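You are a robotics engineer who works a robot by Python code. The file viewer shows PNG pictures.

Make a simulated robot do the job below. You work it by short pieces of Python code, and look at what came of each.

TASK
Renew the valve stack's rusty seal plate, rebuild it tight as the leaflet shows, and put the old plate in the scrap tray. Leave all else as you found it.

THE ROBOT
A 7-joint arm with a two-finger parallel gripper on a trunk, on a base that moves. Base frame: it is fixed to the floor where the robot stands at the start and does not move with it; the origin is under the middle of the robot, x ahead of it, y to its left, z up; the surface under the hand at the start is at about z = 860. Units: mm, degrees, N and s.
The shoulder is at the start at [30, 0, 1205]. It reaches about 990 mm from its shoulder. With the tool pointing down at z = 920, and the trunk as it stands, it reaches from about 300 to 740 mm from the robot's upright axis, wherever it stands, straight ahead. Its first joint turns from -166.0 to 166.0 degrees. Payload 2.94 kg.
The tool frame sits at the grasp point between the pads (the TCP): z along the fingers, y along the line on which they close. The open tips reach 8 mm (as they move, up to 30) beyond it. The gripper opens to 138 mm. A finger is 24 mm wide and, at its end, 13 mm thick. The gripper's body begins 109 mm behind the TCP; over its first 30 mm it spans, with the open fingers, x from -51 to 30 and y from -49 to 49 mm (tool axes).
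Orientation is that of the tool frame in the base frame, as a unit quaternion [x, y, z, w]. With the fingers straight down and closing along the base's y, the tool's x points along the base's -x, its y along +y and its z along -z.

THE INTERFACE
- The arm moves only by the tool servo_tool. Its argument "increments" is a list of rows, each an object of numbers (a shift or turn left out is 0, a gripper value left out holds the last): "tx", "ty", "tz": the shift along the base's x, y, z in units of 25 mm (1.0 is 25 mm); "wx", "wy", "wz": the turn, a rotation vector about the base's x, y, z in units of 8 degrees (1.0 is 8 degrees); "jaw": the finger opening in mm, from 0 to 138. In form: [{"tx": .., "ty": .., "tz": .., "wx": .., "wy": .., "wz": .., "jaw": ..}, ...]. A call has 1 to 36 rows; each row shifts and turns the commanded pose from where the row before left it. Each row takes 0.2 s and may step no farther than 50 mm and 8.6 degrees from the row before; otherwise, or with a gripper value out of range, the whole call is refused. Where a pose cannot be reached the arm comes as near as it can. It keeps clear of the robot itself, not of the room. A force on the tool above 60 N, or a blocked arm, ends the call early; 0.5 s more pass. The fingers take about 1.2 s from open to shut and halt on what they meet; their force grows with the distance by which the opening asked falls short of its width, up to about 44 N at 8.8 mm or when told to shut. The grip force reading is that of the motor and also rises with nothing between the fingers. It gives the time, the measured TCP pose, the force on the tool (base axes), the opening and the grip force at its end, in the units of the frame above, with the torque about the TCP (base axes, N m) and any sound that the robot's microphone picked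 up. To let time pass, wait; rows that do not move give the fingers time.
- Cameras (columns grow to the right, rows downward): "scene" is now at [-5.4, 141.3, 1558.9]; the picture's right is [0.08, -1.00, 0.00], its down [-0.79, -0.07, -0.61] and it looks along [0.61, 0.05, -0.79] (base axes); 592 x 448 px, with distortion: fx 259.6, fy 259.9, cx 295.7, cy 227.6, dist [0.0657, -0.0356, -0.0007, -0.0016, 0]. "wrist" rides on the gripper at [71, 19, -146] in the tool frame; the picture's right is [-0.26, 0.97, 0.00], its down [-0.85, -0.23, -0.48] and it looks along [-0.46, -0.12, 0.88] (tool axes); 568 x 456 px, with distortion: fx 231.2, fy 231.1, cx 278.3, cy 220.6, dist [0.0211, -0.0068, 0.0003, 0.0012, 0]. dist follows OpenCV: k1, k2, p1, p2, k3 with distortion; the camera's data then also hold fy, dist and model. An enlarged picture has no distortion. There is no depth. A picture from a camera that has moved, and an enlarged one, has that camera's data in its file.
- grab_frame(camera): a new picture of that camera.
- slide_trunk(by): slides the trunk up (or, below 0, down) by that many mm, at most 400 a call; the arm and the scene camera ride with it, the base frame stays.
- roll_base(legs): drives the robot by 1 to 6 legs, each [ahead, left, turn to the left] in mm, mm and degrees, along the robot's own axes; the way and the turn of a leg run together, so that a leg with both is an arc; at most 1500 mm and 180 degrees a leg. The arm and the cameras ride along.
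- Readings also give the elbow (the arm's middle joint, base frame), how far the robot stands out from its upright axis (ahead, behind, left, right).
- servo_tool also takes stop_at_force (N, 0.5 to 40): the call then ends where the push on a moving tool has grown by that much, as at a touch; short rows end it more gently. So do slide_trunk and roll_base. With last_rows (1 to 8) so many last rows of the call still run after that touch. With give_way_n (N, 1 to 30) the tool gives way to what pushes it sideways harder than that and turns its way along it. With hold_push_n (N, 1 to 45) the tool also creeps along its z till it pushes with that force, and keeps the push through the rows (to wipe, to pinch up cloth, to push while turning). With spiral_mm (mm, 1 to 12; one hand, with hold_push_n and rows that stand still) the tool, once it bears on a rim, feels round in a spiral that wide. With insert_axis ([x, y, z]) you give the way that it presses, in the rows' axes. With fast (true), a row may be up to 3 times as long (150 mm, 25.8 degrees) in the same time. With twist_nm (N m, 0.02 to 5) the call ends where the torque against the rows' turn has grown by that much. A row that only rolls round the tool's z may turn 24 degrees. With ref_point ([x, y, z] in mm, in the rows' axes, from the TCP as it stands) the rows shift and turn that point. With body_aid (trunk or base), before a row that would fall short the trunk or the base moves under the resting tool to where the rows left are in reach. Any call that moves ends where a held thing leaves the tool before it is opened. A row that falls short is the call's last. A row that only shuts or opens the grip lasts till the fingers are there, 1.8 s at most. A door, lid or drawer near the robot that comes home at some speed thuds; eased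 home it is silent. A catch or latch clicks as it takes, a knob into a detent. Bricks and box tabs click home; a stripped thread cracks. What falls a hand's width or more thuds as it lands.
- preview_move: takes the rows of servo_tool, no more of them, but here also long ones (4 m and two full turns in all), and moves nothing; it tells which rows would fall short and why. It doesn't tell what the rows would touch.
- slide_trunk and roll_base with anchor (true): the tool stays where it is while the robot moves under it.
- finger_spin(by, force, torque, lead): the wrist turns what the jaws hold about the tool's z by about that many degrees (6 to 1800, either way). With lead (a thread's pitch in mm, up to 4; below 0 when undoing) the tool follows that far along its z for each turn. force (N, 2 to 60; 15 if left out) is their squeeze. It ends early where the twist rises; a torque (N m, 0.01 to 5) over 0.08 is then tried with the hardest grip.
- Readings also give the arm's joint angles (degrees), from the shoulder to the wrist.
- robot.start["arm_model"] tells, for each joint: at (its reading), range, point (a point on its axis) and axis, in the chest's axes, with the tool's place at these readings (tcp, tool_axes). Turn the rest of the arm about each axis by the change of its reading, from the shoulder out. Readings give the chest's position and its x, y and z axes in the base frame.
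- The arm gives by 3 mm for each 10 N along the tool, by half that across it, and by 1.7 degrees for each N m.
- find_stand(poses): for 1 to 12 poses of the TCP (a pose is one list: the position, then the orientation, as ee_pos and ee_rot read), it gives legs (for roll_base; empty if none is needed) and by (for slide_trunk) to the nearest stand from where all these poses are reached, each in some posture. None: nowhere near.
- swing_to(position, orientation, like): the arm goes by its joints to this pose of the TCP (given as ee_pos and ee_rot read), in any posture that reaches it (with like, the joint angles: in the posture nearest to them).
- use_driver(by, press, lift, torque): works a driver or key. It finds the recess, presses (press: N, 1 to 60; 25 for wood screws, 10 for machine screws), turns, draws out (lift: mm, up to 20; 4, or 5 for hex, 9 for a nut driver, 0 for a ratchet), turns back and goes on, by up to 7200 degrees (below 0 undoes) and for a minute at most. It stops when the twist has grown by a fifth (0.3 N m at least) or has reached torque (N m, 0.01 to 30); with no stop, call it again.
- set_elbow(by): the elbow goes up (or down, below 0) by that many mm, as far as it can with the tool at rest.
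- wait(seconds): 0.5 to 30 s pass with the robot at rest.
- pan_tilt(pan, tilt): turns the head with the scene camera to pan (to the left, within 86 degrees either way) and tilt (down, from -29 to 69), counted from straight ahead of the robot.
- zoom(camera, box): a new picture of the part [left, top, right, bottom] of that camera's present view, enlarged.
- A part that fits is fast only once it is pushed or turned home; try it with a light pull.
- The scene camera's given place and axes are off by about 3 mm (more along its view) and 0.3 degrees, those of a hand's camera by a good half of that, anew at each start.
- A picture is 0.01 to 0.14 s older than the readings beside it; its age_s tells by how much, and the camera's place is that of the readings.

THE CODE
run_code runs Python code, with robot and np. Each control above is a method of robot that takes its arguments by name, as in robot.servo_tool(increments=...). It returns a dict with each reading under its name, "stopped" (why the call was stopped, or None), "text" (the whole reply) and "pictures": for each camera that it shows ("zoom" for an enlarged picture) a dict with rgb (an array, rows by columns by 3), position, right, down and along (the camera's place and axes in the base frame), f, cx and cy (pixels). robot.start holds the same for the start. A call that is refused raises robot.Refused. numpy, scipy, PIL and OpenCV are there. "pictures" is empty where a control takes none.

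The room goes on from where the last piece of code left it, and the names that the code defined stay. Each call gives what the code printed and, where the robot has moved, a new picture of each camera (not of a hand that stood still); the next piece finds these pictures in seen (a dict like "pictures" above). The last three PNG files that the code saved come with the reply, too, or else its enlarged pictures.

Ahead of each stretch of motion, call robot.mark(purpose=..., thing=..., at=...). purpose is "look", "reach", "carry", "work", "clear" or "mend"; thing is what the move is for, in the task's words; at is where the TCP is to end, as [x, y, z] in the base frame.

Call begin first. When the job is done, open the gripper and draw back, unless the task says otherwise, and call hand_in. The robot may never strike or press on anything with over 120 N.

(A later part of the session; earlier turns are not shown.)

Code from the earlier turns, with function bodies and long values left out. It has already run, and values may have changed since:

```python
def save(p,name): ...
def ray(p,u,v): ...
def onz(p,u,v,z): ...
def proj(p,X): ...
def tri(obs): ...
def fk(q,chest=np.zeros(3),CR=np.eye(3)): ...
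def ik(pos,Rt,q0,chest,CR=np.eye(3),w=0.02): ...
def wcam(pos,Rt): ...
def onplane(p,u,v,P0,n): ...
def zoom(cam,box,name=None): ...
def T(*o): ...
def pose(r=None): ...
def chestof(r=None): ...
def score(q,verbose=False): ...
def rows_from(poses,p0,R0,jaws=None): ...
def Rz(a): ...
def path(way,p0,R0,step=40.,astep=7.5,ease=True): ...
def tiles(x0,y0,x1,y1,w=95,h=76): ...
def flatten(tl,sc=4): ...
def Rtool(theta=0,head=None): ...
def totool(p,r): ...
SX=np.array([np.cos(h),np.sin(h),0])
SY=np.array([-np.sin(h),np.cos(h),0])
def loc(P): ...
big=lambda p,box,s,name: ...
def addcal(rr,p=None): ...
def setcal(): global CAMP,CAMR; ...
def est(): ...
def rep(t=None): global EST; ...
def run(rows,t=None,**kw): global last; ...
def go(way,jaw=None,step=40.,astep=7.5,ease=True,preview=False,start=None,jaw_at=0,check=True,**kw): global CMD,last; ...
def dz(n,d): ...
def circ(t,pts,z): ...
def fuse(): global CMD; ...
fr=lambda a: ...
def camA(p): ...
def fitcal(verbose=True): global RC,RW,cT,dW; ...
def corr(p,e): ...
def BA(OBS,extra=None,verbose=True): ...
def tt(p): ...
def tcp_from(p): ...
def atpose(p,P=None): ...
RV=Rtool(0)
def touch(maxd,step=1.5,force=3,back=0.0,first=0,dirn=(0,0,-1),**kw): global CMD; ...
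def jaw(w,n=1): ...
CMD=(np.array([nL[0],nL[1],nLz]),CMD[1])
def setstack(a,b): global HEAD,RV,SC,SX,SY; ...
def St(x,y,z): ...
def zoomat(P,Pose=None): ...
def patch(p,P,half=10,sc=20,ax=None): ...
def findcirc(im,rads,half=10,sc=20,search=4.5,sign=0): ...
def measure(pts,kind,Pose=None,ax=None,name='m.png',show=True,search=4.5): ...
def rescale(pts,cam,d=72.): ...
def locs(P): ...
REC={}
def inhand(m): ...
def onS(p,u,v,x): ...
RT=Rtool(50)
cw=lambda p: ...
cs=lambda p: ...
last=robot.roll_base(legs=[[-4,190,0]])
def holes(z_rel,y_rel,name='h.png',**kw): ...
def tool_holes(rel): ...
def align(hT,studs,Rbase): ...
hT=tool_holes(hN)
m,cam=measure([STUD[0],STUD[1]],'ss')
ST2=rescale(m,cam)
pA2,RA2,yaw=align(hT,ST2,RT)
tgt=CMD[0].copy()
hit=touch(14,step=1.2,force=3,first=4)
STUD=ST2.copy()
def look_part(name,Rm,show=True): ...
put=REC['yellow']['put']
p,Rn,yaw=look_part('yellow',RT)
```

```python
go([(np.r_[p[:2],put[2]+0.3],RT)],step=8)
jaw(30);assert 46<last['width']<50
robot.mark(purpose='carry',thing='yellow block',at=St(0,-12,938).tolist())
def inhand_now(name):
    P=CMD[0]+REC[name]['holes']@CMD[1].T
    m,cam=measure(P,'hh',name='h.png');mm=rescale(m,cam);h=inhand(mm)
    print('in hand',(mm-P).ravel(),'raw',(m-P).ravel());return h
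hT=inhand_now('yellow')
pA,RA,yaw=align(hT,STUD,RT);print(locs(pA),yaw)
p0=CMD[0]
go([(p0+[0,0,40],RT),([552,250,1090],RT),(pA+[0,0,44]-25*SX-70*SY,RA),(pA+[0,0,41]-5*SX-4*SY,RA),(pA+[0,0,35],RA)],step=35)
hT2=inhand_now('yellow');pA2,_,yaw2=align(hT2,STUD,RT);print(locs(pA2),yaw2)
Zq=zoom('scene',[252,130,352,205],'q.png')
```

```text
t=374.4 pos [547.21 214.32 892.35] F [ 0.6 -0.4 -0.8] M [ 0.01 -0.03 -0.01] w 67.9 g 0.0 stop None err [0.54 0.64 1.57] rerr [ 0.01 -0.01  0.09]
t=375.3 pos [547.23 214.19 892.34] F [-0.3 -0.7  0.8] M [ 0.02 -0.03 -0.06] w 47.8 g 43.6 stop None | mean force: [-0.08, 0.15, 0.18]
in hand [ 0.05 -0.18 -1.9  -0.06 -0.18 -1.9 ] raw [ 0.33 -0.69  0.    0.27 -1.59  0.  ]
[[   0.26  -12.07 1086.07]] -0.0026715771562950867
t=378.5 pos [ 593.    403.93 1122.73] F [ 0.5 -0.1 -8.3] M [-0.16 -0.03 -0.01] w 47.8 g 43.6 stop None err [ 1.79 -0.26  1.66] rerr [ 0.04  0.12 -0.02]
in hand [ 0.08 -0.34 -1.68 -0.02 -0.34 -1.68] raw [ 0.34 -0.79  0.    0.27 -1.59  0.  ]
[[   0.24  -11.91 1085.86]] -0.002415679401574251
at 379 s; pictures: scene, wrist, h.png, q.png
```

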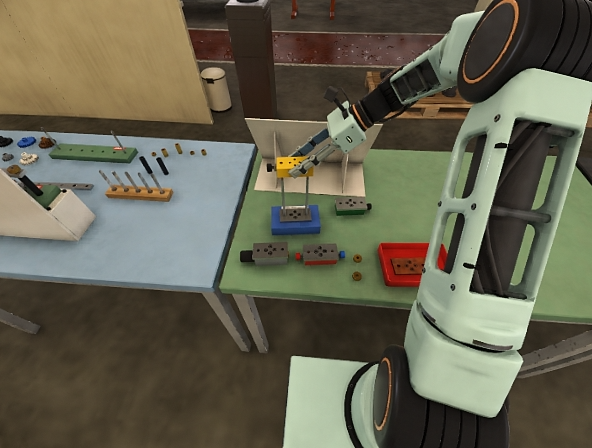

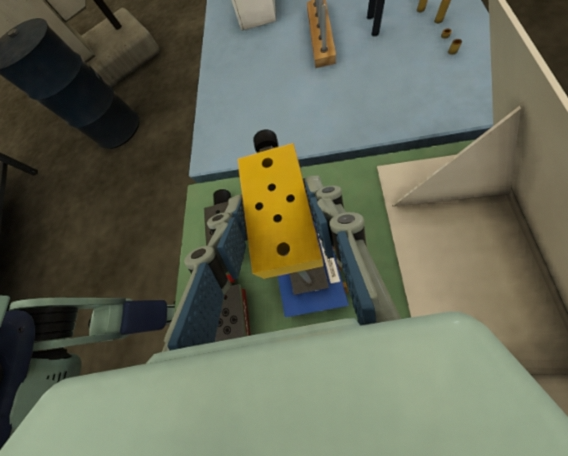

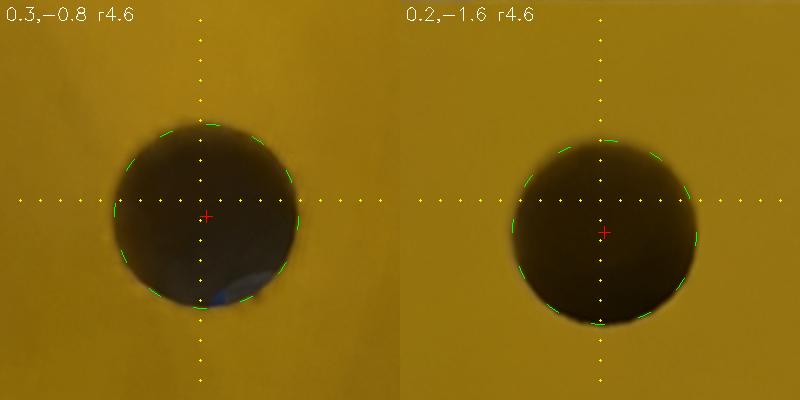

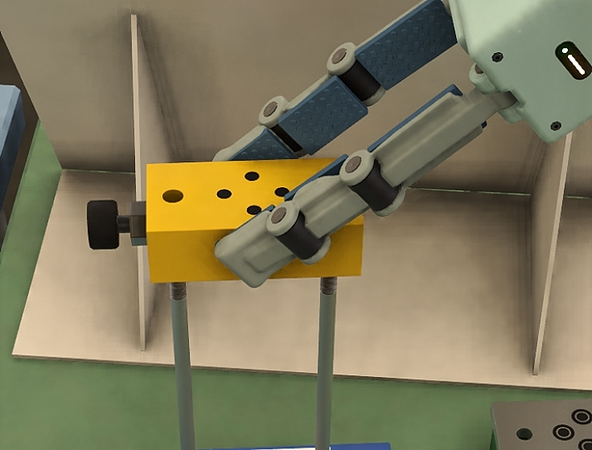

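```python
go([(CMD[0]-0.4*SX-[0,0,2],CMD[1])])
hit=touch(16,step=1.6,force=5);print(hit,locs(CMD[0]))
Zq=zoom('scene',[252,130,352,205],'q.png')
```

```text
t=379.8 pos [ 591.26  403.88 1120.11] F [-1.2 -0.4 -8.3] M [-0.11 -0.01 -0.02] w 47.8 g 44.0 stop None err [ 0.45 -0.29  1.04] rerr [-0.25  0.13  0.  ]
t=382.3 pos [ 592.05  403.64 1103.44] F [ 0.6  1.3 -8.1] M [-0.06 -0.1   0.04] w 47.8 g 43.4 stop None
False [[  -0.14  -12.07 1103.07]]
at 382 s; pictures: scene, wrist, q.png
```

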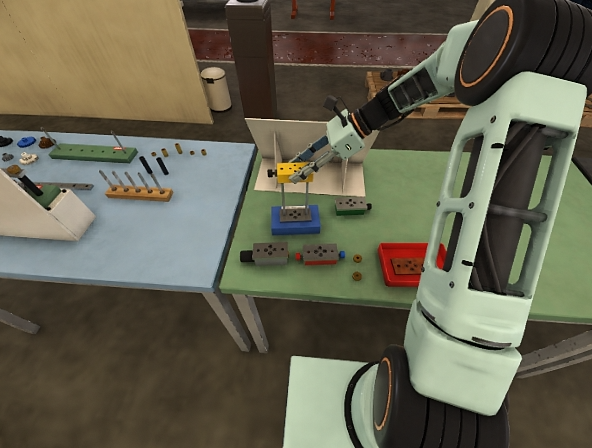

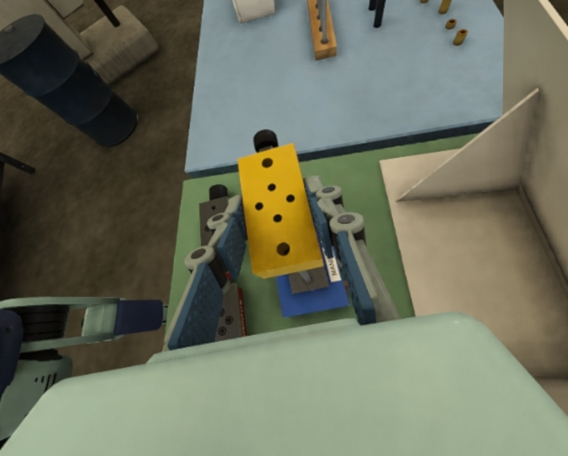

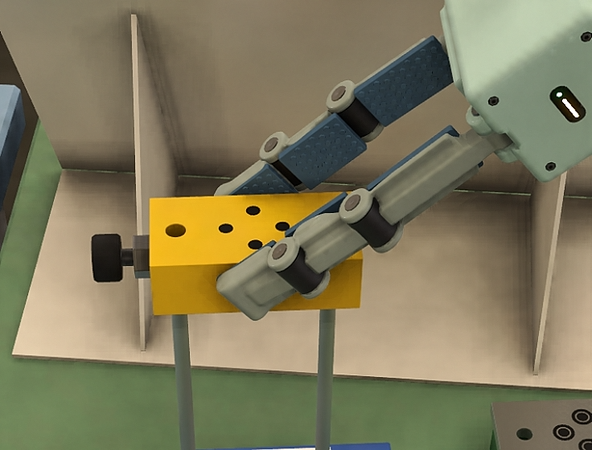

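```python
go([(St(0.2,-11.8,1078),CMD[1])],step=10)
m,cam=measure([STUD[0],STUD[1]],'ss');ST2=rescale(m,cam);print('studs',locs(m).ravel(),locs(ST2).ravel())
pA2,_,yaw=align(hT2,ST2,RT);print(locs(pA2),yaw,locs(CMD[0]))
assert last['ft_force'][2]<-5
tgt=CMD[0].copy()
if np.linalg.norm((pA2-tgt)[:2])<1.2: tgt[:2]=pA2[:2]
tgt[2]=948
go([(tgt,CMD[1])],step=13)
hit=touch(14,step=1.2,force=5,first=4);print(hit,locs(CMD[0]))
Zq=zoom('scene',[252,170,352,245],'q.png')
```

```text
t=383.6 pos [ 591.64  405.62 1078.98] F [ 1.3 -0.4 -8.9] M [-0.12 -0.07  0.07] w 47.8 g 43.4 stop None err [0.5  1.17 0.98] rerr [-0.07  0.05  0.04]
studs [  -0.01  -36.32 1082.8    -0.21   35.28 1082.8 ] [  -0.12  -36.09 1081.99   -0.32   35.91 1081.99]
[[   0.82  -11.58 1085.05]] -0.001532086881351278 [[   0.2  -11.8 1078. ]]
t=386.7 pos [593.06 404.91 948.1 ] F [ 0.1 -0.1 -8.2] M [-0.1  -0.02 -0.01] w 47.8 g 43.8 stop None err [1.31 0.21 0.1 ] rerr [-0.07  0.11  0.05]
t=388.8 pos [591.28 404.34 940.29] F [-1.5  0.5 -6.1] M [-0.3  -0.09 -0.03] w 47.8 g 43.6 stop stopped in row 8: the force on the tool changed by as much as was asked; the commanded pose now lies on the row's line, as far along as the tool got | stopped in row 8: the force on the tool changed by as much as was asked; the commanded pose now lies on the row's line, as far along as the tool got
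True [[  0.82 -11.58 940.12]]
at 389 s; pictures: scene, wrist, m.png, q.png
```

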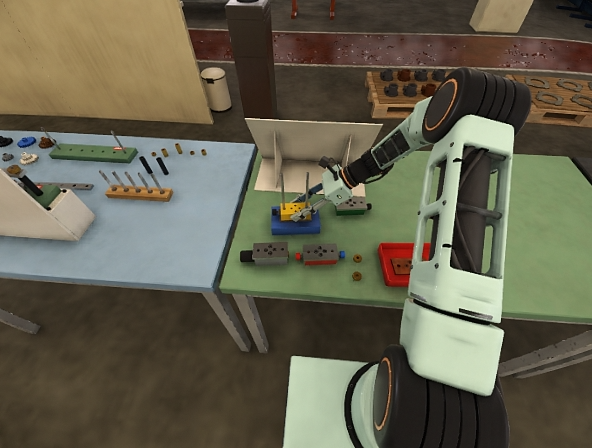

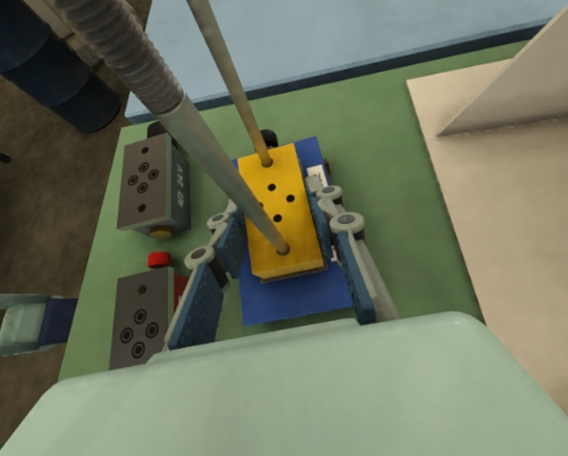

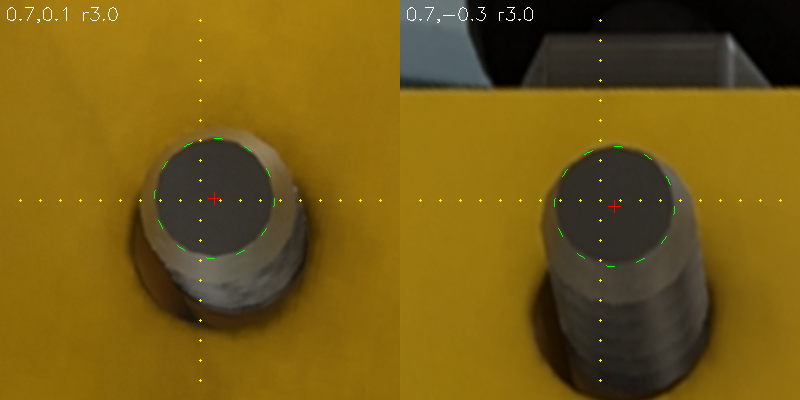

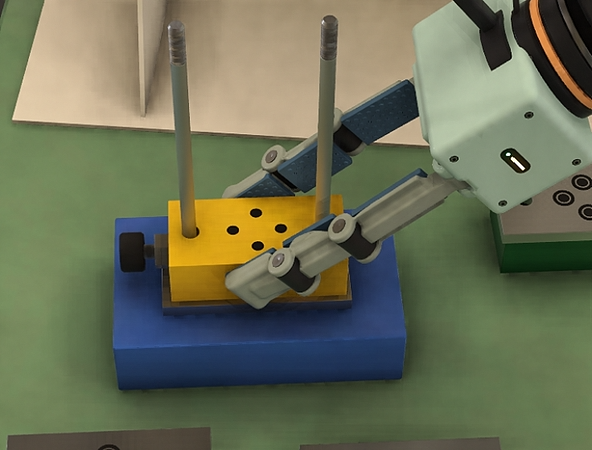

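```python
STUD=(STUD+2*ST2)/3
robot.mark(purpose='clear',thing='yellow block',at=St(0,-95,975).tolist())
jaw(68)
put=REC['p1']['put']
robot.mark(purpose='reach',thing='lower seal plate',at=put.tolist())
go([(St(0,-27,958),RT),(St(0,-95,975),RT),(put+[0,0,50],RT),(put+[0,0,17],RT)])
p,Rn,yaw=look_part('p1',RT)
```

```text
t=389.9 pos [591.2  403.69 941.45] F [-0.3 -0.1  0.1] M [0.01 0.   0.  ] w 68.8 g 0.0 stop None | mean force: [0.12, -0.05, -1.08]
t=392.2 pos [650.51 211.21 930.13] F [-0.8 -0.1 -0.2] M [-0.02  0.   -0.01] w 68.8 g 0.0 stop None err [-0.07 -0.6   1.93] rerr [-0.05  0.13 -0.05]
p1 shift [ 0.89 -0.46 -0.  ] raw [ 0.82 -0.46  0.    1.02 -0.46  0.  ] yaw -0.15915499682942524
at 392 s; pictures: scene, wrist, h.png
```

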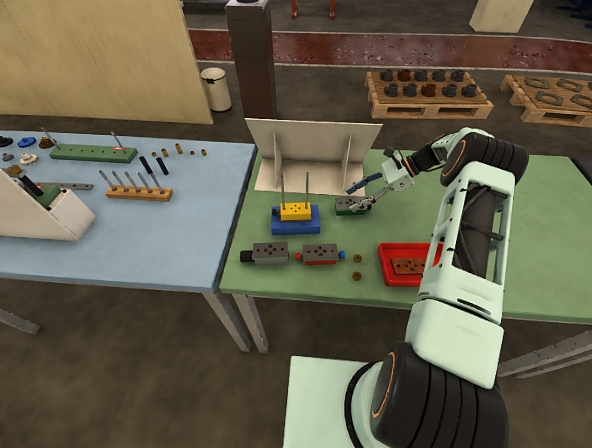

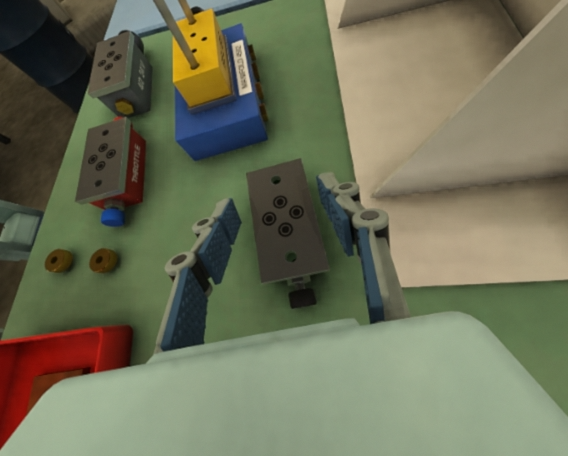

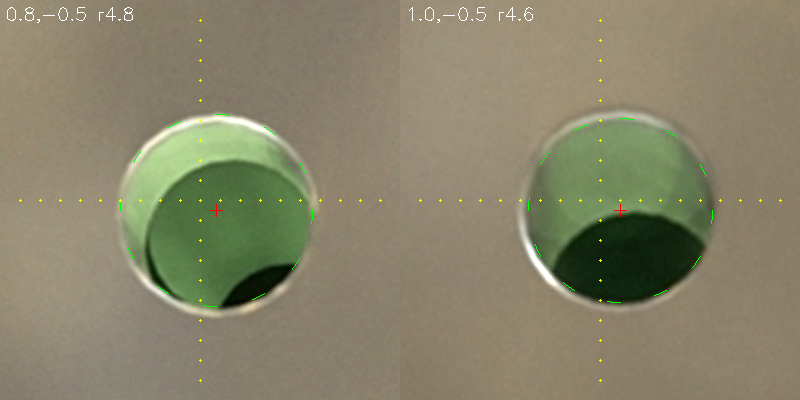

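```python
go([(p,RT)],step=9)
jaw(36);assert 52<last['width']<55.5
robot.mark(purpose='carry',thing='lower seal plate',at=St(0,-13,959).tolist())
hT=inhand_now('p1')
pA,RA,yaw=align(hT,STUD,RT);print(locs(pA),yaw)
p0=CMD[0]
go([(p0+[0,0,35],RT),([630,250,1085],RT),(pA+[0,0,24]+8*SX-70*SY,RA),(pA+[0,0,20]-4*SY,RA),(pA+[0,0,12],RA)],step=35)
hT=inhand_now('p1')
m,cam=measure([STUD[0]],'s',search=3);print('stud',locs(m),'hole',locs(CMD[0]+hT@CMD[1].T).ravel())
```

```text
t=392.9 pos [652.71 210.49 911.08] F [0.8 0.3 0.2] M [-0.01  0.01  0.01] w 68.8 g 0.0 stop None err [ 1.23 -0.85 -0.12] rerr [-0.06  0.02 -0.04]
t=394.1 pos [652.8  210.35 911.44] F [ 0.7 -1.   0.6] M [0.02 0.04 0.02] w 54.0 g 43.9 stop None | mean force: [0.32, 0.01, 0.39]
in hand [ 0.22  0.25  0.23 -0.18  0.23  0.23] raw [ 0.19  0.31  0.   -0.22  0.39  0.  ]
[[   0.62  -13.3  1096.89]] -0.2392448763013489
t=397.1 pos [ 592.97  403.2  1108.29] F [ 0.2  0.7 -3.5] M [-0.05  0.    0.02] w 54.0 g 43.5 stop None err [ 1.34  0.23 -0.6 ] rerr [-0.05  0.01  0.24]
in hand [ 0.42 -0.12  0.91 -0.18 -0.15  0.91] raw [ 0.3   0.11  0.   -0.32  0.49  0.  ]
stud [[  -1.72  -35.7  1082.26]] hole [  -0.14  -36.58 1094.93   -0.53   35.42 1094.93]
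at 397 s; pictures: scene, wrist, h.png, m.png
```

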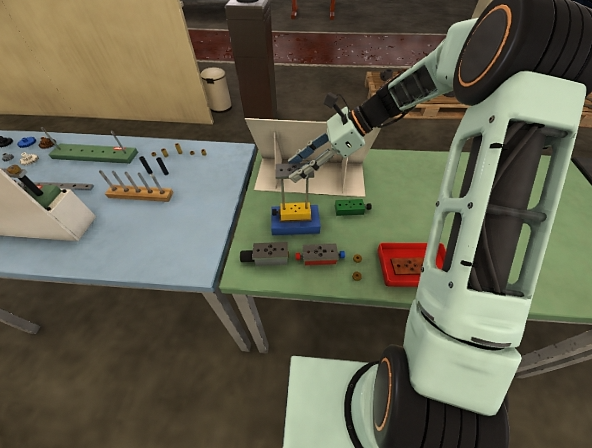

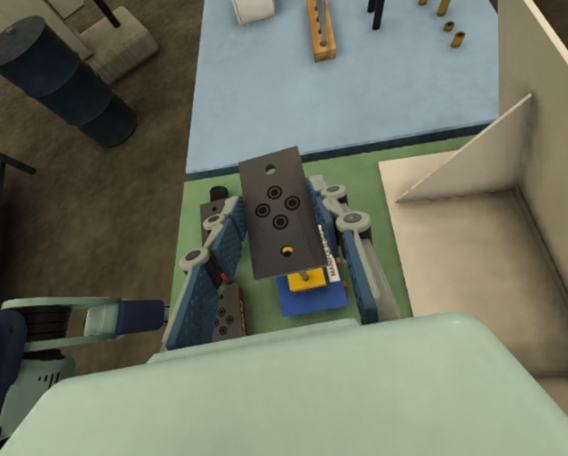

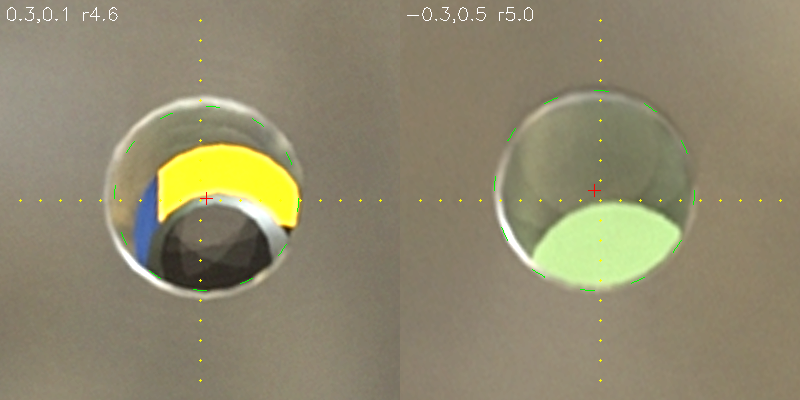

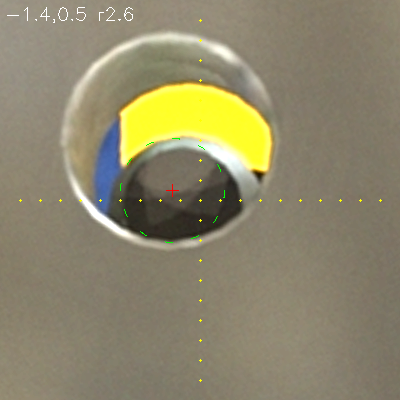

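```python
def slide_home(hT,zend,Rb,force,top_to_tips=6):
    global STUD
    m,cam=measure([STUD[0],STUD[1]],'ss');ST2=rescale(m,cam);print('studs',locs(m).ravel(),locs(ST2).ravel())
    pA2,_,yaw=align(hT,ST2,Rb);print(locs(pA2),yaw,locs(CMD[0]))
    tgt=CMD[0].copy()
    if np.linalg.norm((pA2-tgt)[:2])<1.3: tgt[:2]=pA2[:2];STUD=(STUD+2*ST2)/3
    tgt[2]=zend+8
    go([(tgt,CMD[1])],step=13)
    hit=touch(14,step=1.2,force=force,first=4);print(hit,locs(CMD[0]),'expected',zend)
    return hit
go([(CMD[0]-0.8*SX-0.3*SY-[0,0,1],CMD[1])])
hit=touch(16,step=1.6,force=4);print(hit,locs(CMD[0]))
if not hit: slide_home(hT,937+8+14.6,RT,3)
Zq=zoom('scene',[252,165,352,240],'q.png')
```

```text
t=397.6 pos [ 591.23  403.68 1107.76] F [-0.2 -0.1 -3.2] M [-0.05  0.02  0.03] w 54.0 g 43.7 stop None err [ 0.38  1.04 -0.13] rerr [-0.05 -0.07  0.29]
t=400.0 pos [ 590.39  402.89 1092.01] F [-0.5  0.  -3.5] M [-0.01  0.   -0.03] w 54.0 g 43.6 stop None
False [[  -0.18  -13.6  1091.89]]
studs [  -0.72  -36.1  1082.26   -0.62   35.9  1082.26] [  -0.72  -36.1  1082.26   -0.62   35.9  1082.26]
[[   0.2   -12.83 1096.22]] -0.6359302213594605 [[  -0.18  -13.6  1091.89]]
t=402.7 pos [590.43 404.73 968.21] F [ 0.1  0.3 -3. ] M [-0.03 -0.01 -0.06] w 54.0 g 43.9 stop None err [-0.75  1.31  0.61] rerr [-0.02 -0.01  0.06]
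t=404.7 pos [592.95 403.58 960.  ] F [ 0.1 -0.1 -3.4] M [-0.03  0.03  0.01] w 54.0 g 44.1 stop stopped in row 7: the force on the tool changed by as much as was asked; the commanded pose now lies on the row's line, as far along as the tool got | stopped in row 7: the force on the tool changed by as much as was asked; the commanded pose now lies on the row's line, as far along as the tool got
True [[  0.2  -12.83 959.33]] expected 959.6
at 405 s; pictures: scene, wrist, m.png, q.png
```

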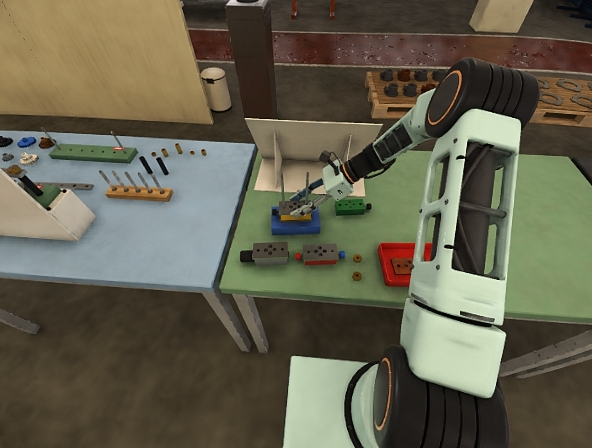

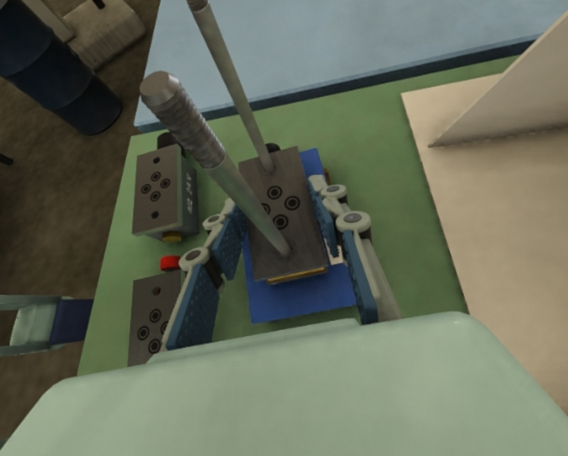

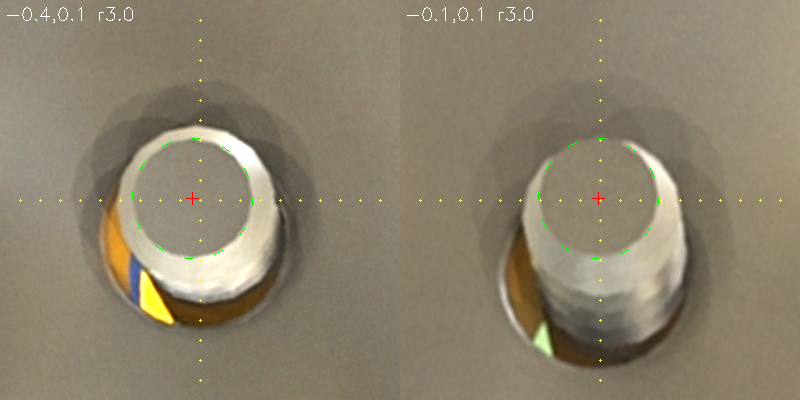

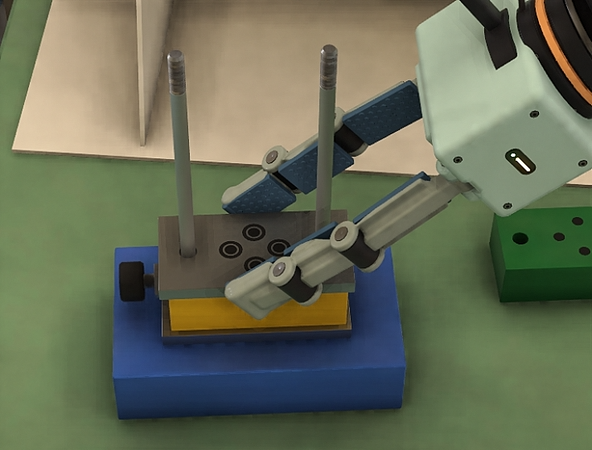

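```python
robot.mark(purpose='clear',thing='lower seal plate',at=St(0,-90,1000).tolist())
jaw(68)
put=REC['green']['put']
robot.mark(purpose='reach',thing='green block',at=put.tolist())
go([(St(0,-30,977),RT),(St(2,-90,1000),RT),(St(35,-160,995),Rtool(22)),(put+[0,0,48],RV),(put+[0,0,25],RV)])
p,Rn,yaw=look_part('green',RV)
```

```text
t=405.2 pos [590.79 403.78 960.21] F [ 0.4  0.1 -0.4] M [-0.01 -0.01  0.  ] w 68.1 g 0.2 stop None | mean force: [0.14, -0.35, -1.24]
t=408.0 pos [649.33 224.69 923.16] F [ 1.   1.5 -0.2] M [-0.01  0.    0.01] w 68.1 g 0.0 stop None err [-0.67 -0.31 -0.1 ] rerr [ 0.11 -0.15 -0.04]
green shift [ 1.67 -0.77  1.24] raw [ 1.57 -1.53  0.    1.55 -1.03  0.  ] yaw -0.0005472893774930592
at 408 s; pictures: scene, wrist, h.png
```

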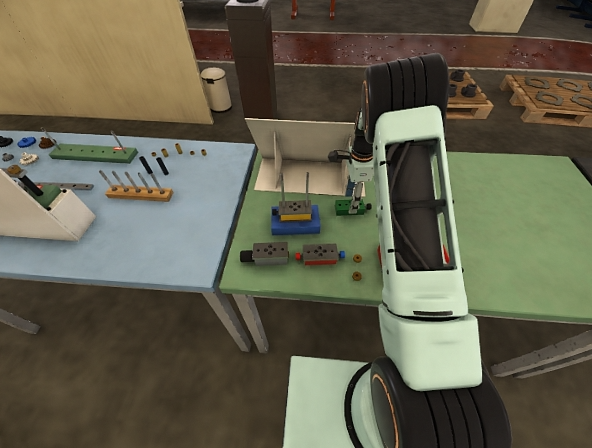

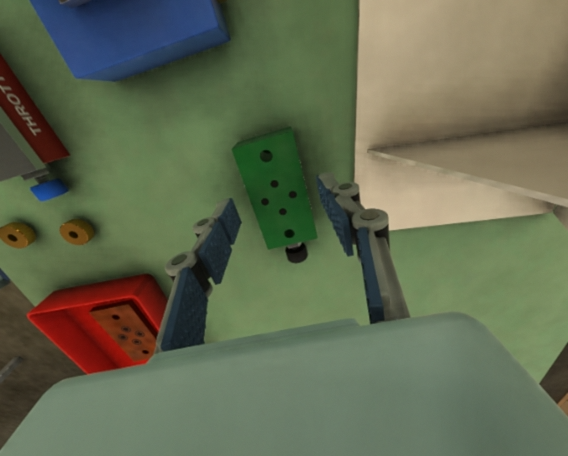

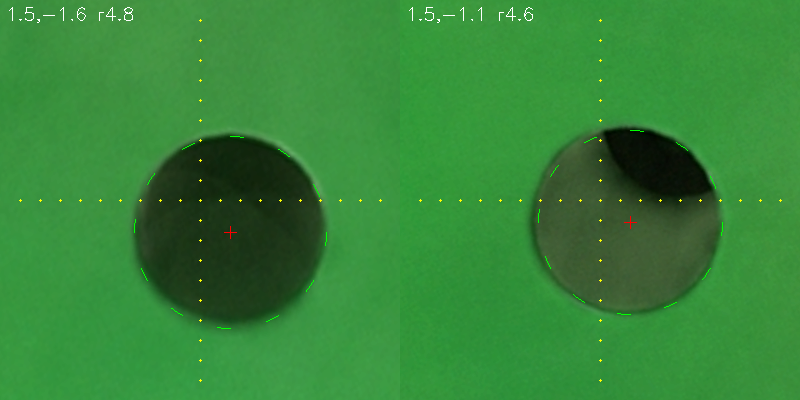

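```python
go([(np.r_[p[:2],put[2]+1.0],RV)],step=12)
jaw(30);assert 46<last['width']<50
robot.mark(purpose='carry',thing='green block',at=St(0,0,984).tolist())
p0=CMD[0]
go([(p0+[0,0,40],RV),(St(35,-165,1085),RV),(St(2,-120,1126),RV),(St(0,-88,1128),RV)],step=35)
hT=inhand_now('green')
m,cam=measure([STUD[0],STUD[1]],'ss');print('studs',locs(m).ravel(),locs(rescale(m,cam)).ravel(),locs(STUD).ravel())
```

```text
t=409.3 pos [652.41 225.55 899.24] F [0.2 0.3 1.3] M [ 0.02 -0.02 -0.01] w 68.1 g 0.1 stop None err [ 0.74  1.32 -0.02] rerr [ 0.21 -0.15 -0.06]
t=410.3 pos [652.03 225.56 899.45] F [-1.6 -0.2  0.4] M [ 0.01 -0.13  0.02] w 48.0 g 43.8 stop None | mean force: [-0.56, -0.17, 0.12]
t=413.1 pos [ 595.03  328.94 1128.53] F [-0.6 -0.6 -8.4] M [ 0.02 -0.03 -0.02] w 48.0 g 43.6 stop None err [0.71 0.62 0.53] rerr [ 0.16 -0.04 -0.13]
in hand [ 0.22 -0.24 -0.65  0.12 -0.25 -0.65] raw [ 0.29  0.21  0.    0.2  -0.09  0.  ]
studs [  -0.69  -37.54 1082.26   -0.99   34.76 1082.26] [  -0.6   -37.45 1083.06   -0.9    34.55 1083.06] [  -0.59  -36.14 1082.26   -0.59   35.86 1082.26]
at 413 s; pictures: scene, wrist, h.png, m.png
```

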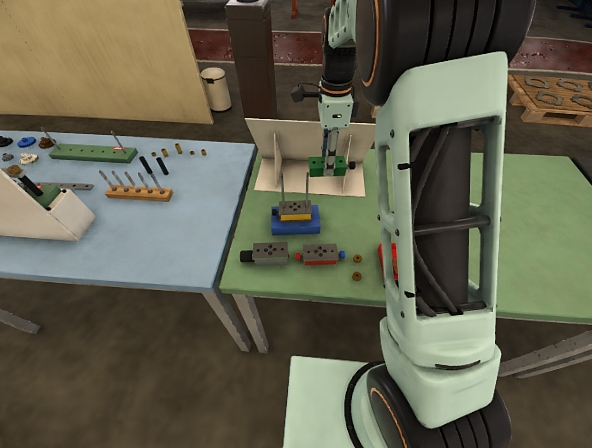

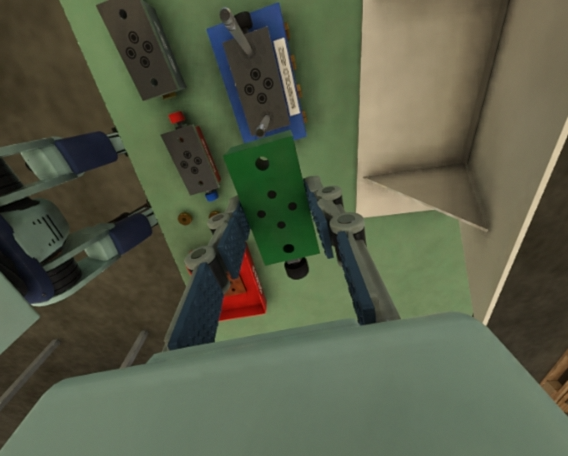

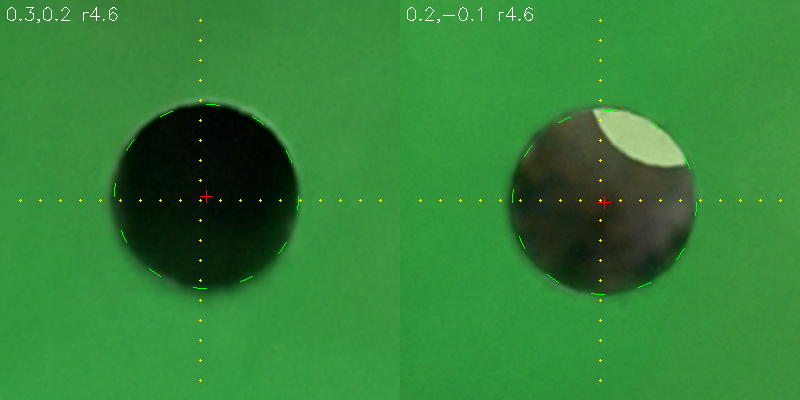

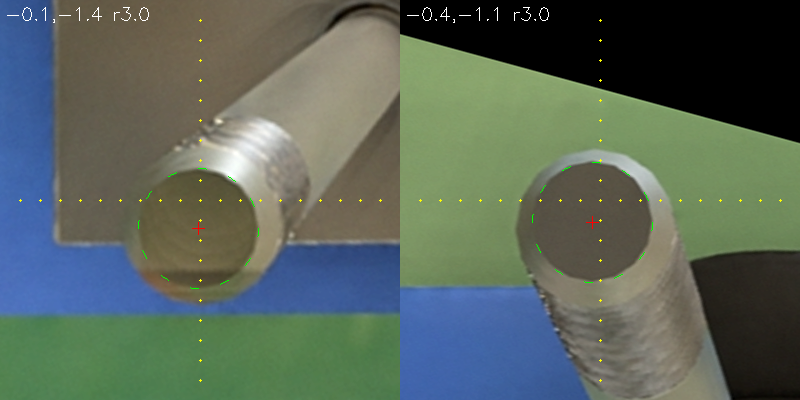

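```python
STUD=rescale(m,cam);STUD[:,2]=1082.6
pA,RA,yaw=align(hT,STUD,RV);print(locs(pA),yaw)
go([(np.r_[pA[:2],CMD[0][2]-0.5],RA),(pA+[0,0,33],RA)],step=28)
hit=touch(16,step=1.6,force=5);print(hit,locs(CMD[0]))
Zq=zoom('scene',[252,130,352,205],'q.png')
```

```text
[[   0.18   -0.7  1091.82]] 0.07774045298549818
t=415.1 pos [ 591.79  414.21 1123.84] F [-0.9  0.  -7.6] M [0.06 0.01 0.01] w 48.0 g 44.0 stop None err [ 1.17 -1.33 -0.98] rerr [ 0.23 -0.05 -0.19]
t=417.5 pos [ 590.73  415.94 1108.8 ] F [-0.6  0.6 -8.3] M [ 0.   -0.02  0.03] w 48.0 g 43.3 stop None
False [[   0.18   -0.7  1108.82]]
at 417 s; pictures: scene, wrist, q.png
```

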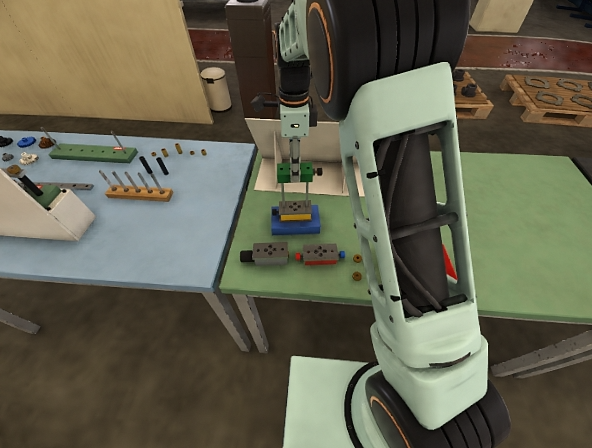

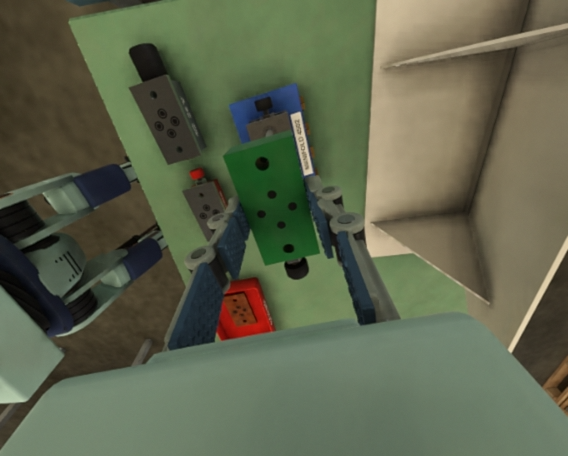

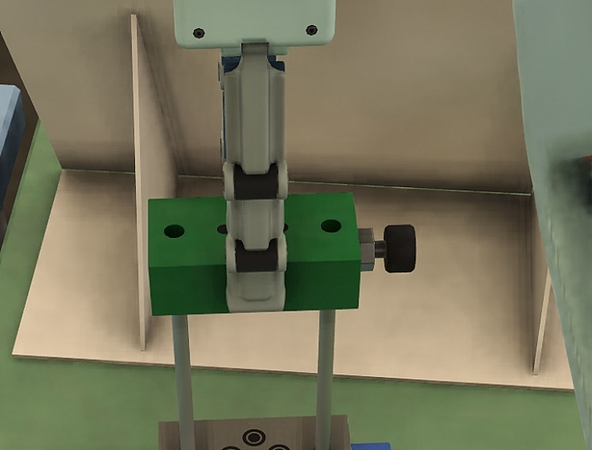

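```python
go([(np.r_[CMD[0][:2],992],CMD[1])],step=13)
hit=touch(14,step=1.2,force=5,first=4);print(hit,locs(CMD[0]),'expected',975+9.2);assert hit and abs(CMD[0][2]-984.2)<2
robot.mark(purpose='clear',thing='green block',at=St(0,0,1125).tolist())
jaw(68)
put=REC['p2']['put']
robot.mark(purpose='reach',thing='middle seal plate',at=put.tolist())
go([(St(0,-0.5,1040),RV),(St(0,-0.5,1105),RV),(St(-40,-10,1128),RV),([478,360,1085],RV),(put+[0,0,55],RV),(put+[0,0,24],RV)],step=38)
p,Rn,yaw=look_part('p2',RV)
```

```text
t=419.9 pos [589.95 415.27 992.04] F [ 1.2  1.4 -8.1] M [-0.01 -0.06  0.03] w 48.0 g 43.7 stop None err [-0.67 -0.27  0.04] rerr [ 0.23 -0.06 -0.08]
t=421.7 pos [590.32 414.74 985.74] F [ 1.9  0.2 -6.9] M [0.05 0.   0.01] w 48.0 g 44.3 stop stopped in row 7: the force on the tool changed by as much as was asked; the commanded pose now lies on the row's line, as far along as the tool got | stopped in row 7: the force on the tool changed by as much as was asked; the commanded pose now lies on the row's line, as far along as the tool got
True [[  0.18  -0.7  985.42]] expected 984.2
t=423.1 pos [590.28 414.73 985.55] F [ 0.4  0.1 -0.4] M [-0.04  0.   -0.03] w 68.4 g 0.1 stop None | mean force: [0.53, 0.06, -1.15]
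t=426.1 pos [451.89 338.56 935.31] F [ 0.5 -0.2 -0.6] M [-0.01 -0.04  0.01] w 68.4 g 0.0 stop None err [-0.11 -1.44 -0.72] rerr [ 0.1  -0.01 -0.03]
p2 shift [1.05 0.45 2.03] raw [ 1.03 -0.75  0.    0.7   0.03  0.  ] yaw 0.23610764501729128
at 426 s; pictures: scene, wrist, h.png
```

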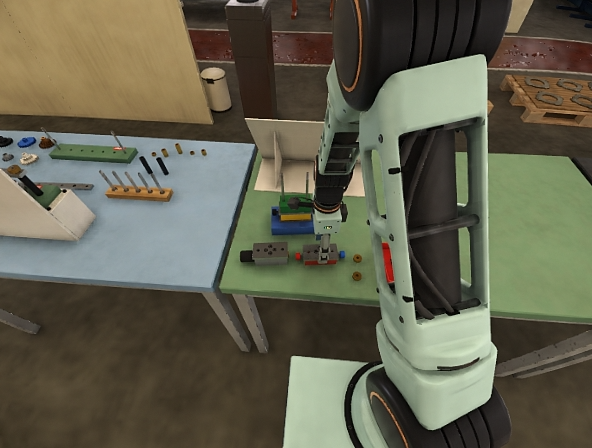

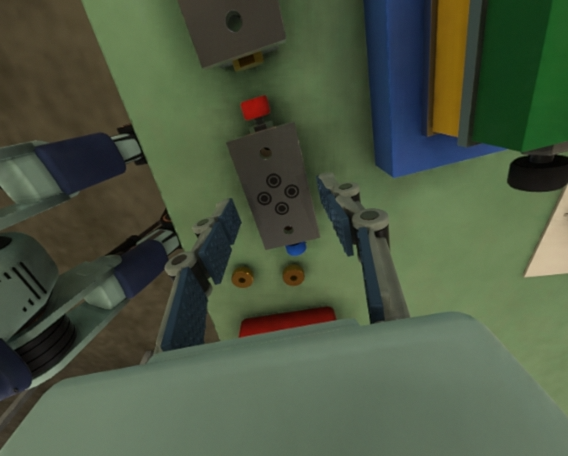

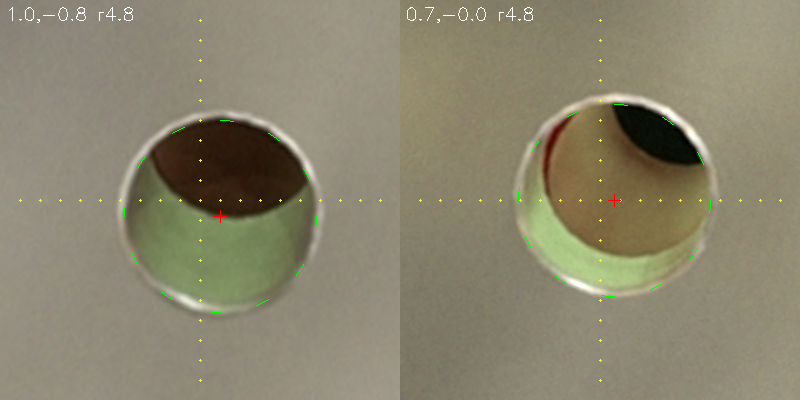

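```python
go([(np.r_[p[:2],put[2]+1.5],RV)],step=12)
jaw(36);assert 52<last['width']<55.5
robot.mark(purpose='carry',thing='middle seal plate',at=St(0,0,999).tolist())
hT=inhand_now('p2')
pA,RA,yaw=align(hT,STUD,RV);print(locs(pA),yaw)
p0=CMD[0]
go([(p0+[0,0,35],RV),([470,352,1085],RV),(pA+[0,0,28]-70*SX-25*SY,RA),(pA+[0,0,23]-4*SX,RA),(pA+[0,0,12],RA)],step=35)
hT=inhand_now('p2')
m,cam=measure([STUD[1]],'s',search=3);print('stud',locs(m),'hole',locs(CMD[0]+hT@CMD[1].T).ravel(),locs(STUD[1]))
```

```text
t=426.9 pos [452.79 340.35 912.12] F [-0.6  0.1 -0.6] M [-0.02 -0.01  0.02] w 68.4 g 0.1 stop None err [-0.26 -0.1  -1.42] rerr [ 0.18 -0.01 -0.02]
t=427.6 pos [452.78 340.17 912.6 ] F [-0.1  0.1  0.9] M [ 0.15 -0.07 -0.02] w 53.7 g 43.0 stop None | mean force: [0.52, 0.07, 0.38]
in hand [ 0.16 -0.49 -0.45 -0.14 -0.51 -0.45] raw [ 0.21 -0.19  0.   -0.08 -0.4   0.  ]
[[   0.37   -0.3  1097.88]] -0.002056392015292507
t=430.4 pos [ 590.49  415.37 1109.6 ] F [ 0.2 -0.9 -3.5] M [ 0.03 -0.03  0.01] w 53.7 g 43.4 stop None err [-0.3  -0.58 -0.28] rerr [ 0.06  0.1  -0.12]
in hand [ 0.24 -0.14  0.22  0.04 -0.15  0.22] raw [ 0.21 -0.29  0.    0.01 -0.2   0.  ]
stud [[  -1.     34.25 1082.6 ]] hole [  -0.51  -37.1  1095.27   -0.71   34.9  1095.27] [[  -0.9    34.55 1082.6 ]]
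at 430 s; pictures: scene, wrist, h.png, m.png
```

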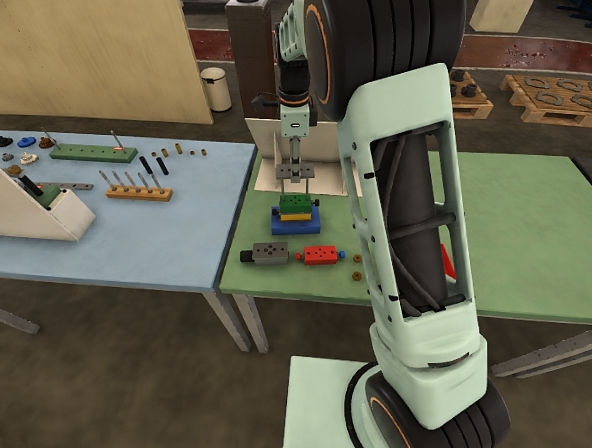

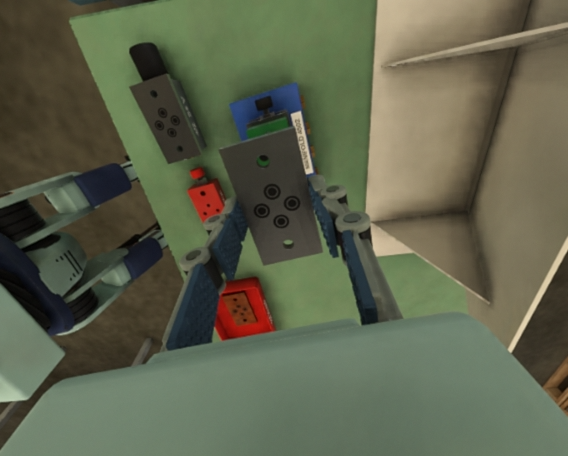

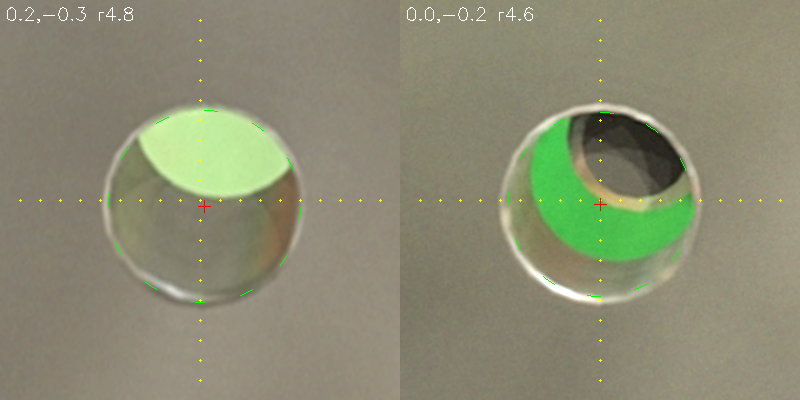

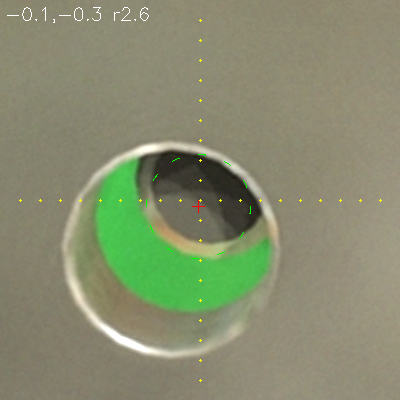

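```python
go([(CMD[0]+0.2*SX+0.3*SY-[0,0,1],CMD[1])])
hit=touch(16,step=1.6,force=4);print(hit,locs(CMD[0]))
if not hit: hit=slide_home(hT,984+15,RV,3)
Zq=zoom('scene',[252,155,352,235],'q.png')
```

```text
t=430.8 pos [ 591.75  416.61 1108.43] F [ 0.4  0.3 -3.6] M [ 0.    0.02 -0.04] w 53.7 g 44.1 stop None err [ 0.76  0.35 -0.45] rerr [ 0.08 -0.05 -0.06]
t=433.3 pos [ 590.28  417.62 1092.44] F [-0.3  1.3 -2. ] M [-0.01 -0.03 -0.04] w 53.7 g 43.9 stop None
False [[   0.57    0.   1092.88]]
studs [   2.1   -32.95 1082.6    -0.3    34.55 1082.6 ] [   0.88  -39.84 1072.29   -1.68   32.11 1072.29]
[[   0.56   -3.03 1086.89]] 1.8759229060315818 [[   0.57    0.   1092.88]]
t=435.4 pos [ 590.83  416.69 1006.75] F [-0.2 -0.5 -3.3] M [ 0.   -0.02  0.04] w 53.7 g 43.8 stop None err [-0.15  0.43 -0.25] rerr [ 0.15 -0.01 -0.06]
t=437.2 pos [ 590.72  416.92 1000.12] F [ 0.  -0.3 -1.7] M [-0.04 -0.01  0.01] w 53.7 g 43.4 stop stopped in row 6: the force on the tool changed by as much as was asked; the commanded pose now lies on the row's line, as far along as the tool got | stopped in row 6: the force on the tool changed by as much as was asked; the commanded pose now lies on the row's line, as far along as the tool got
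True [[  0.57   0.   999.1 ]] expected 999
at 437 s; pictures: scene, wrist, m.png, q.png
```

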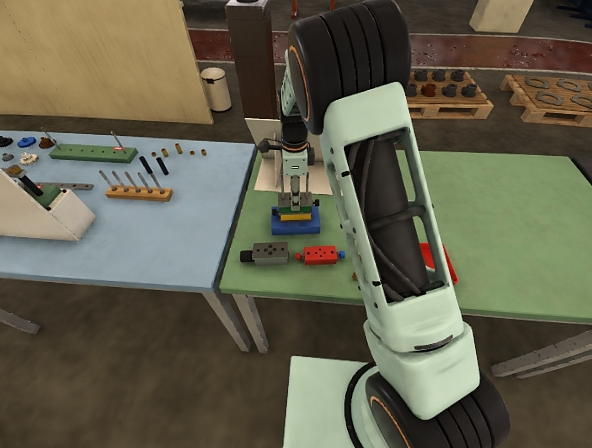

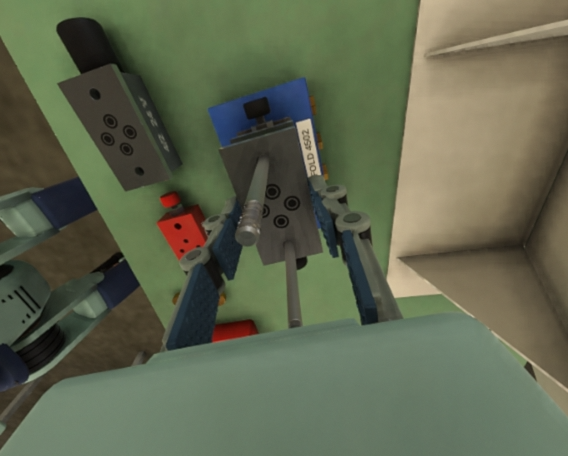

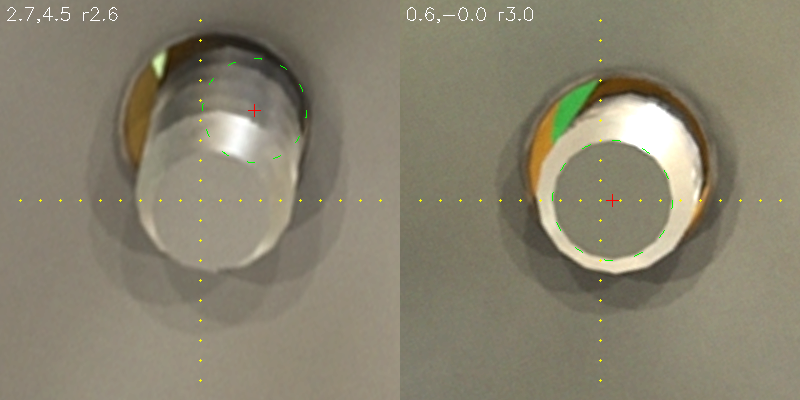

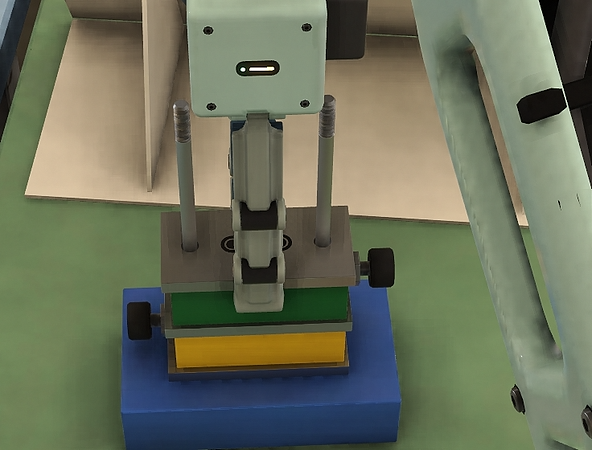

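```python
STUD=STUD+0.45*SX-0.1*SY
robot.mark(purpose='clear',thing='middle seal plate',at=St(0,0,1125).tolist())
jaw(68)
put=REC['red']['put']
robot.mark(purpose='reach',thing='red block',at=put.tolist())
go([(St(0,0,1050),RV),(St(0,0,1105),RV),(St(-40,-10,1128),RV),([478,360,1085],RV),(put+[0,0,58],RV),(put+[0,0,28],RV)],step=38)
p,Rn,yaw=look_part('red',RV)
```

```text
t=438.0 pos [ 590.84  417.   1000.12] F [ 0.1 -0.2 -0.1] M [ 0.03  0.04 -0.03] w 67.6 g 0.0 stop None | mean force: [0.02, -0.08, -0.46]
t=441.1 pos [450.33 340.1  923.92] F [-0.2  1.2  0.2] M [-0.03 -0.04  0.02] w 67.6 g 0.0 stop None err [-1.67  0.1   0.87] rerr [ 0.19  0.05 -0.1 ]
red shift [ 2.54 -0.78  0.  ] raw [ 2.74 -0.78  0.    2.34 -0.8   0.  ] yaw 0.3183066114513622
at 441 s; pictures: scene, wrist, h.png
```

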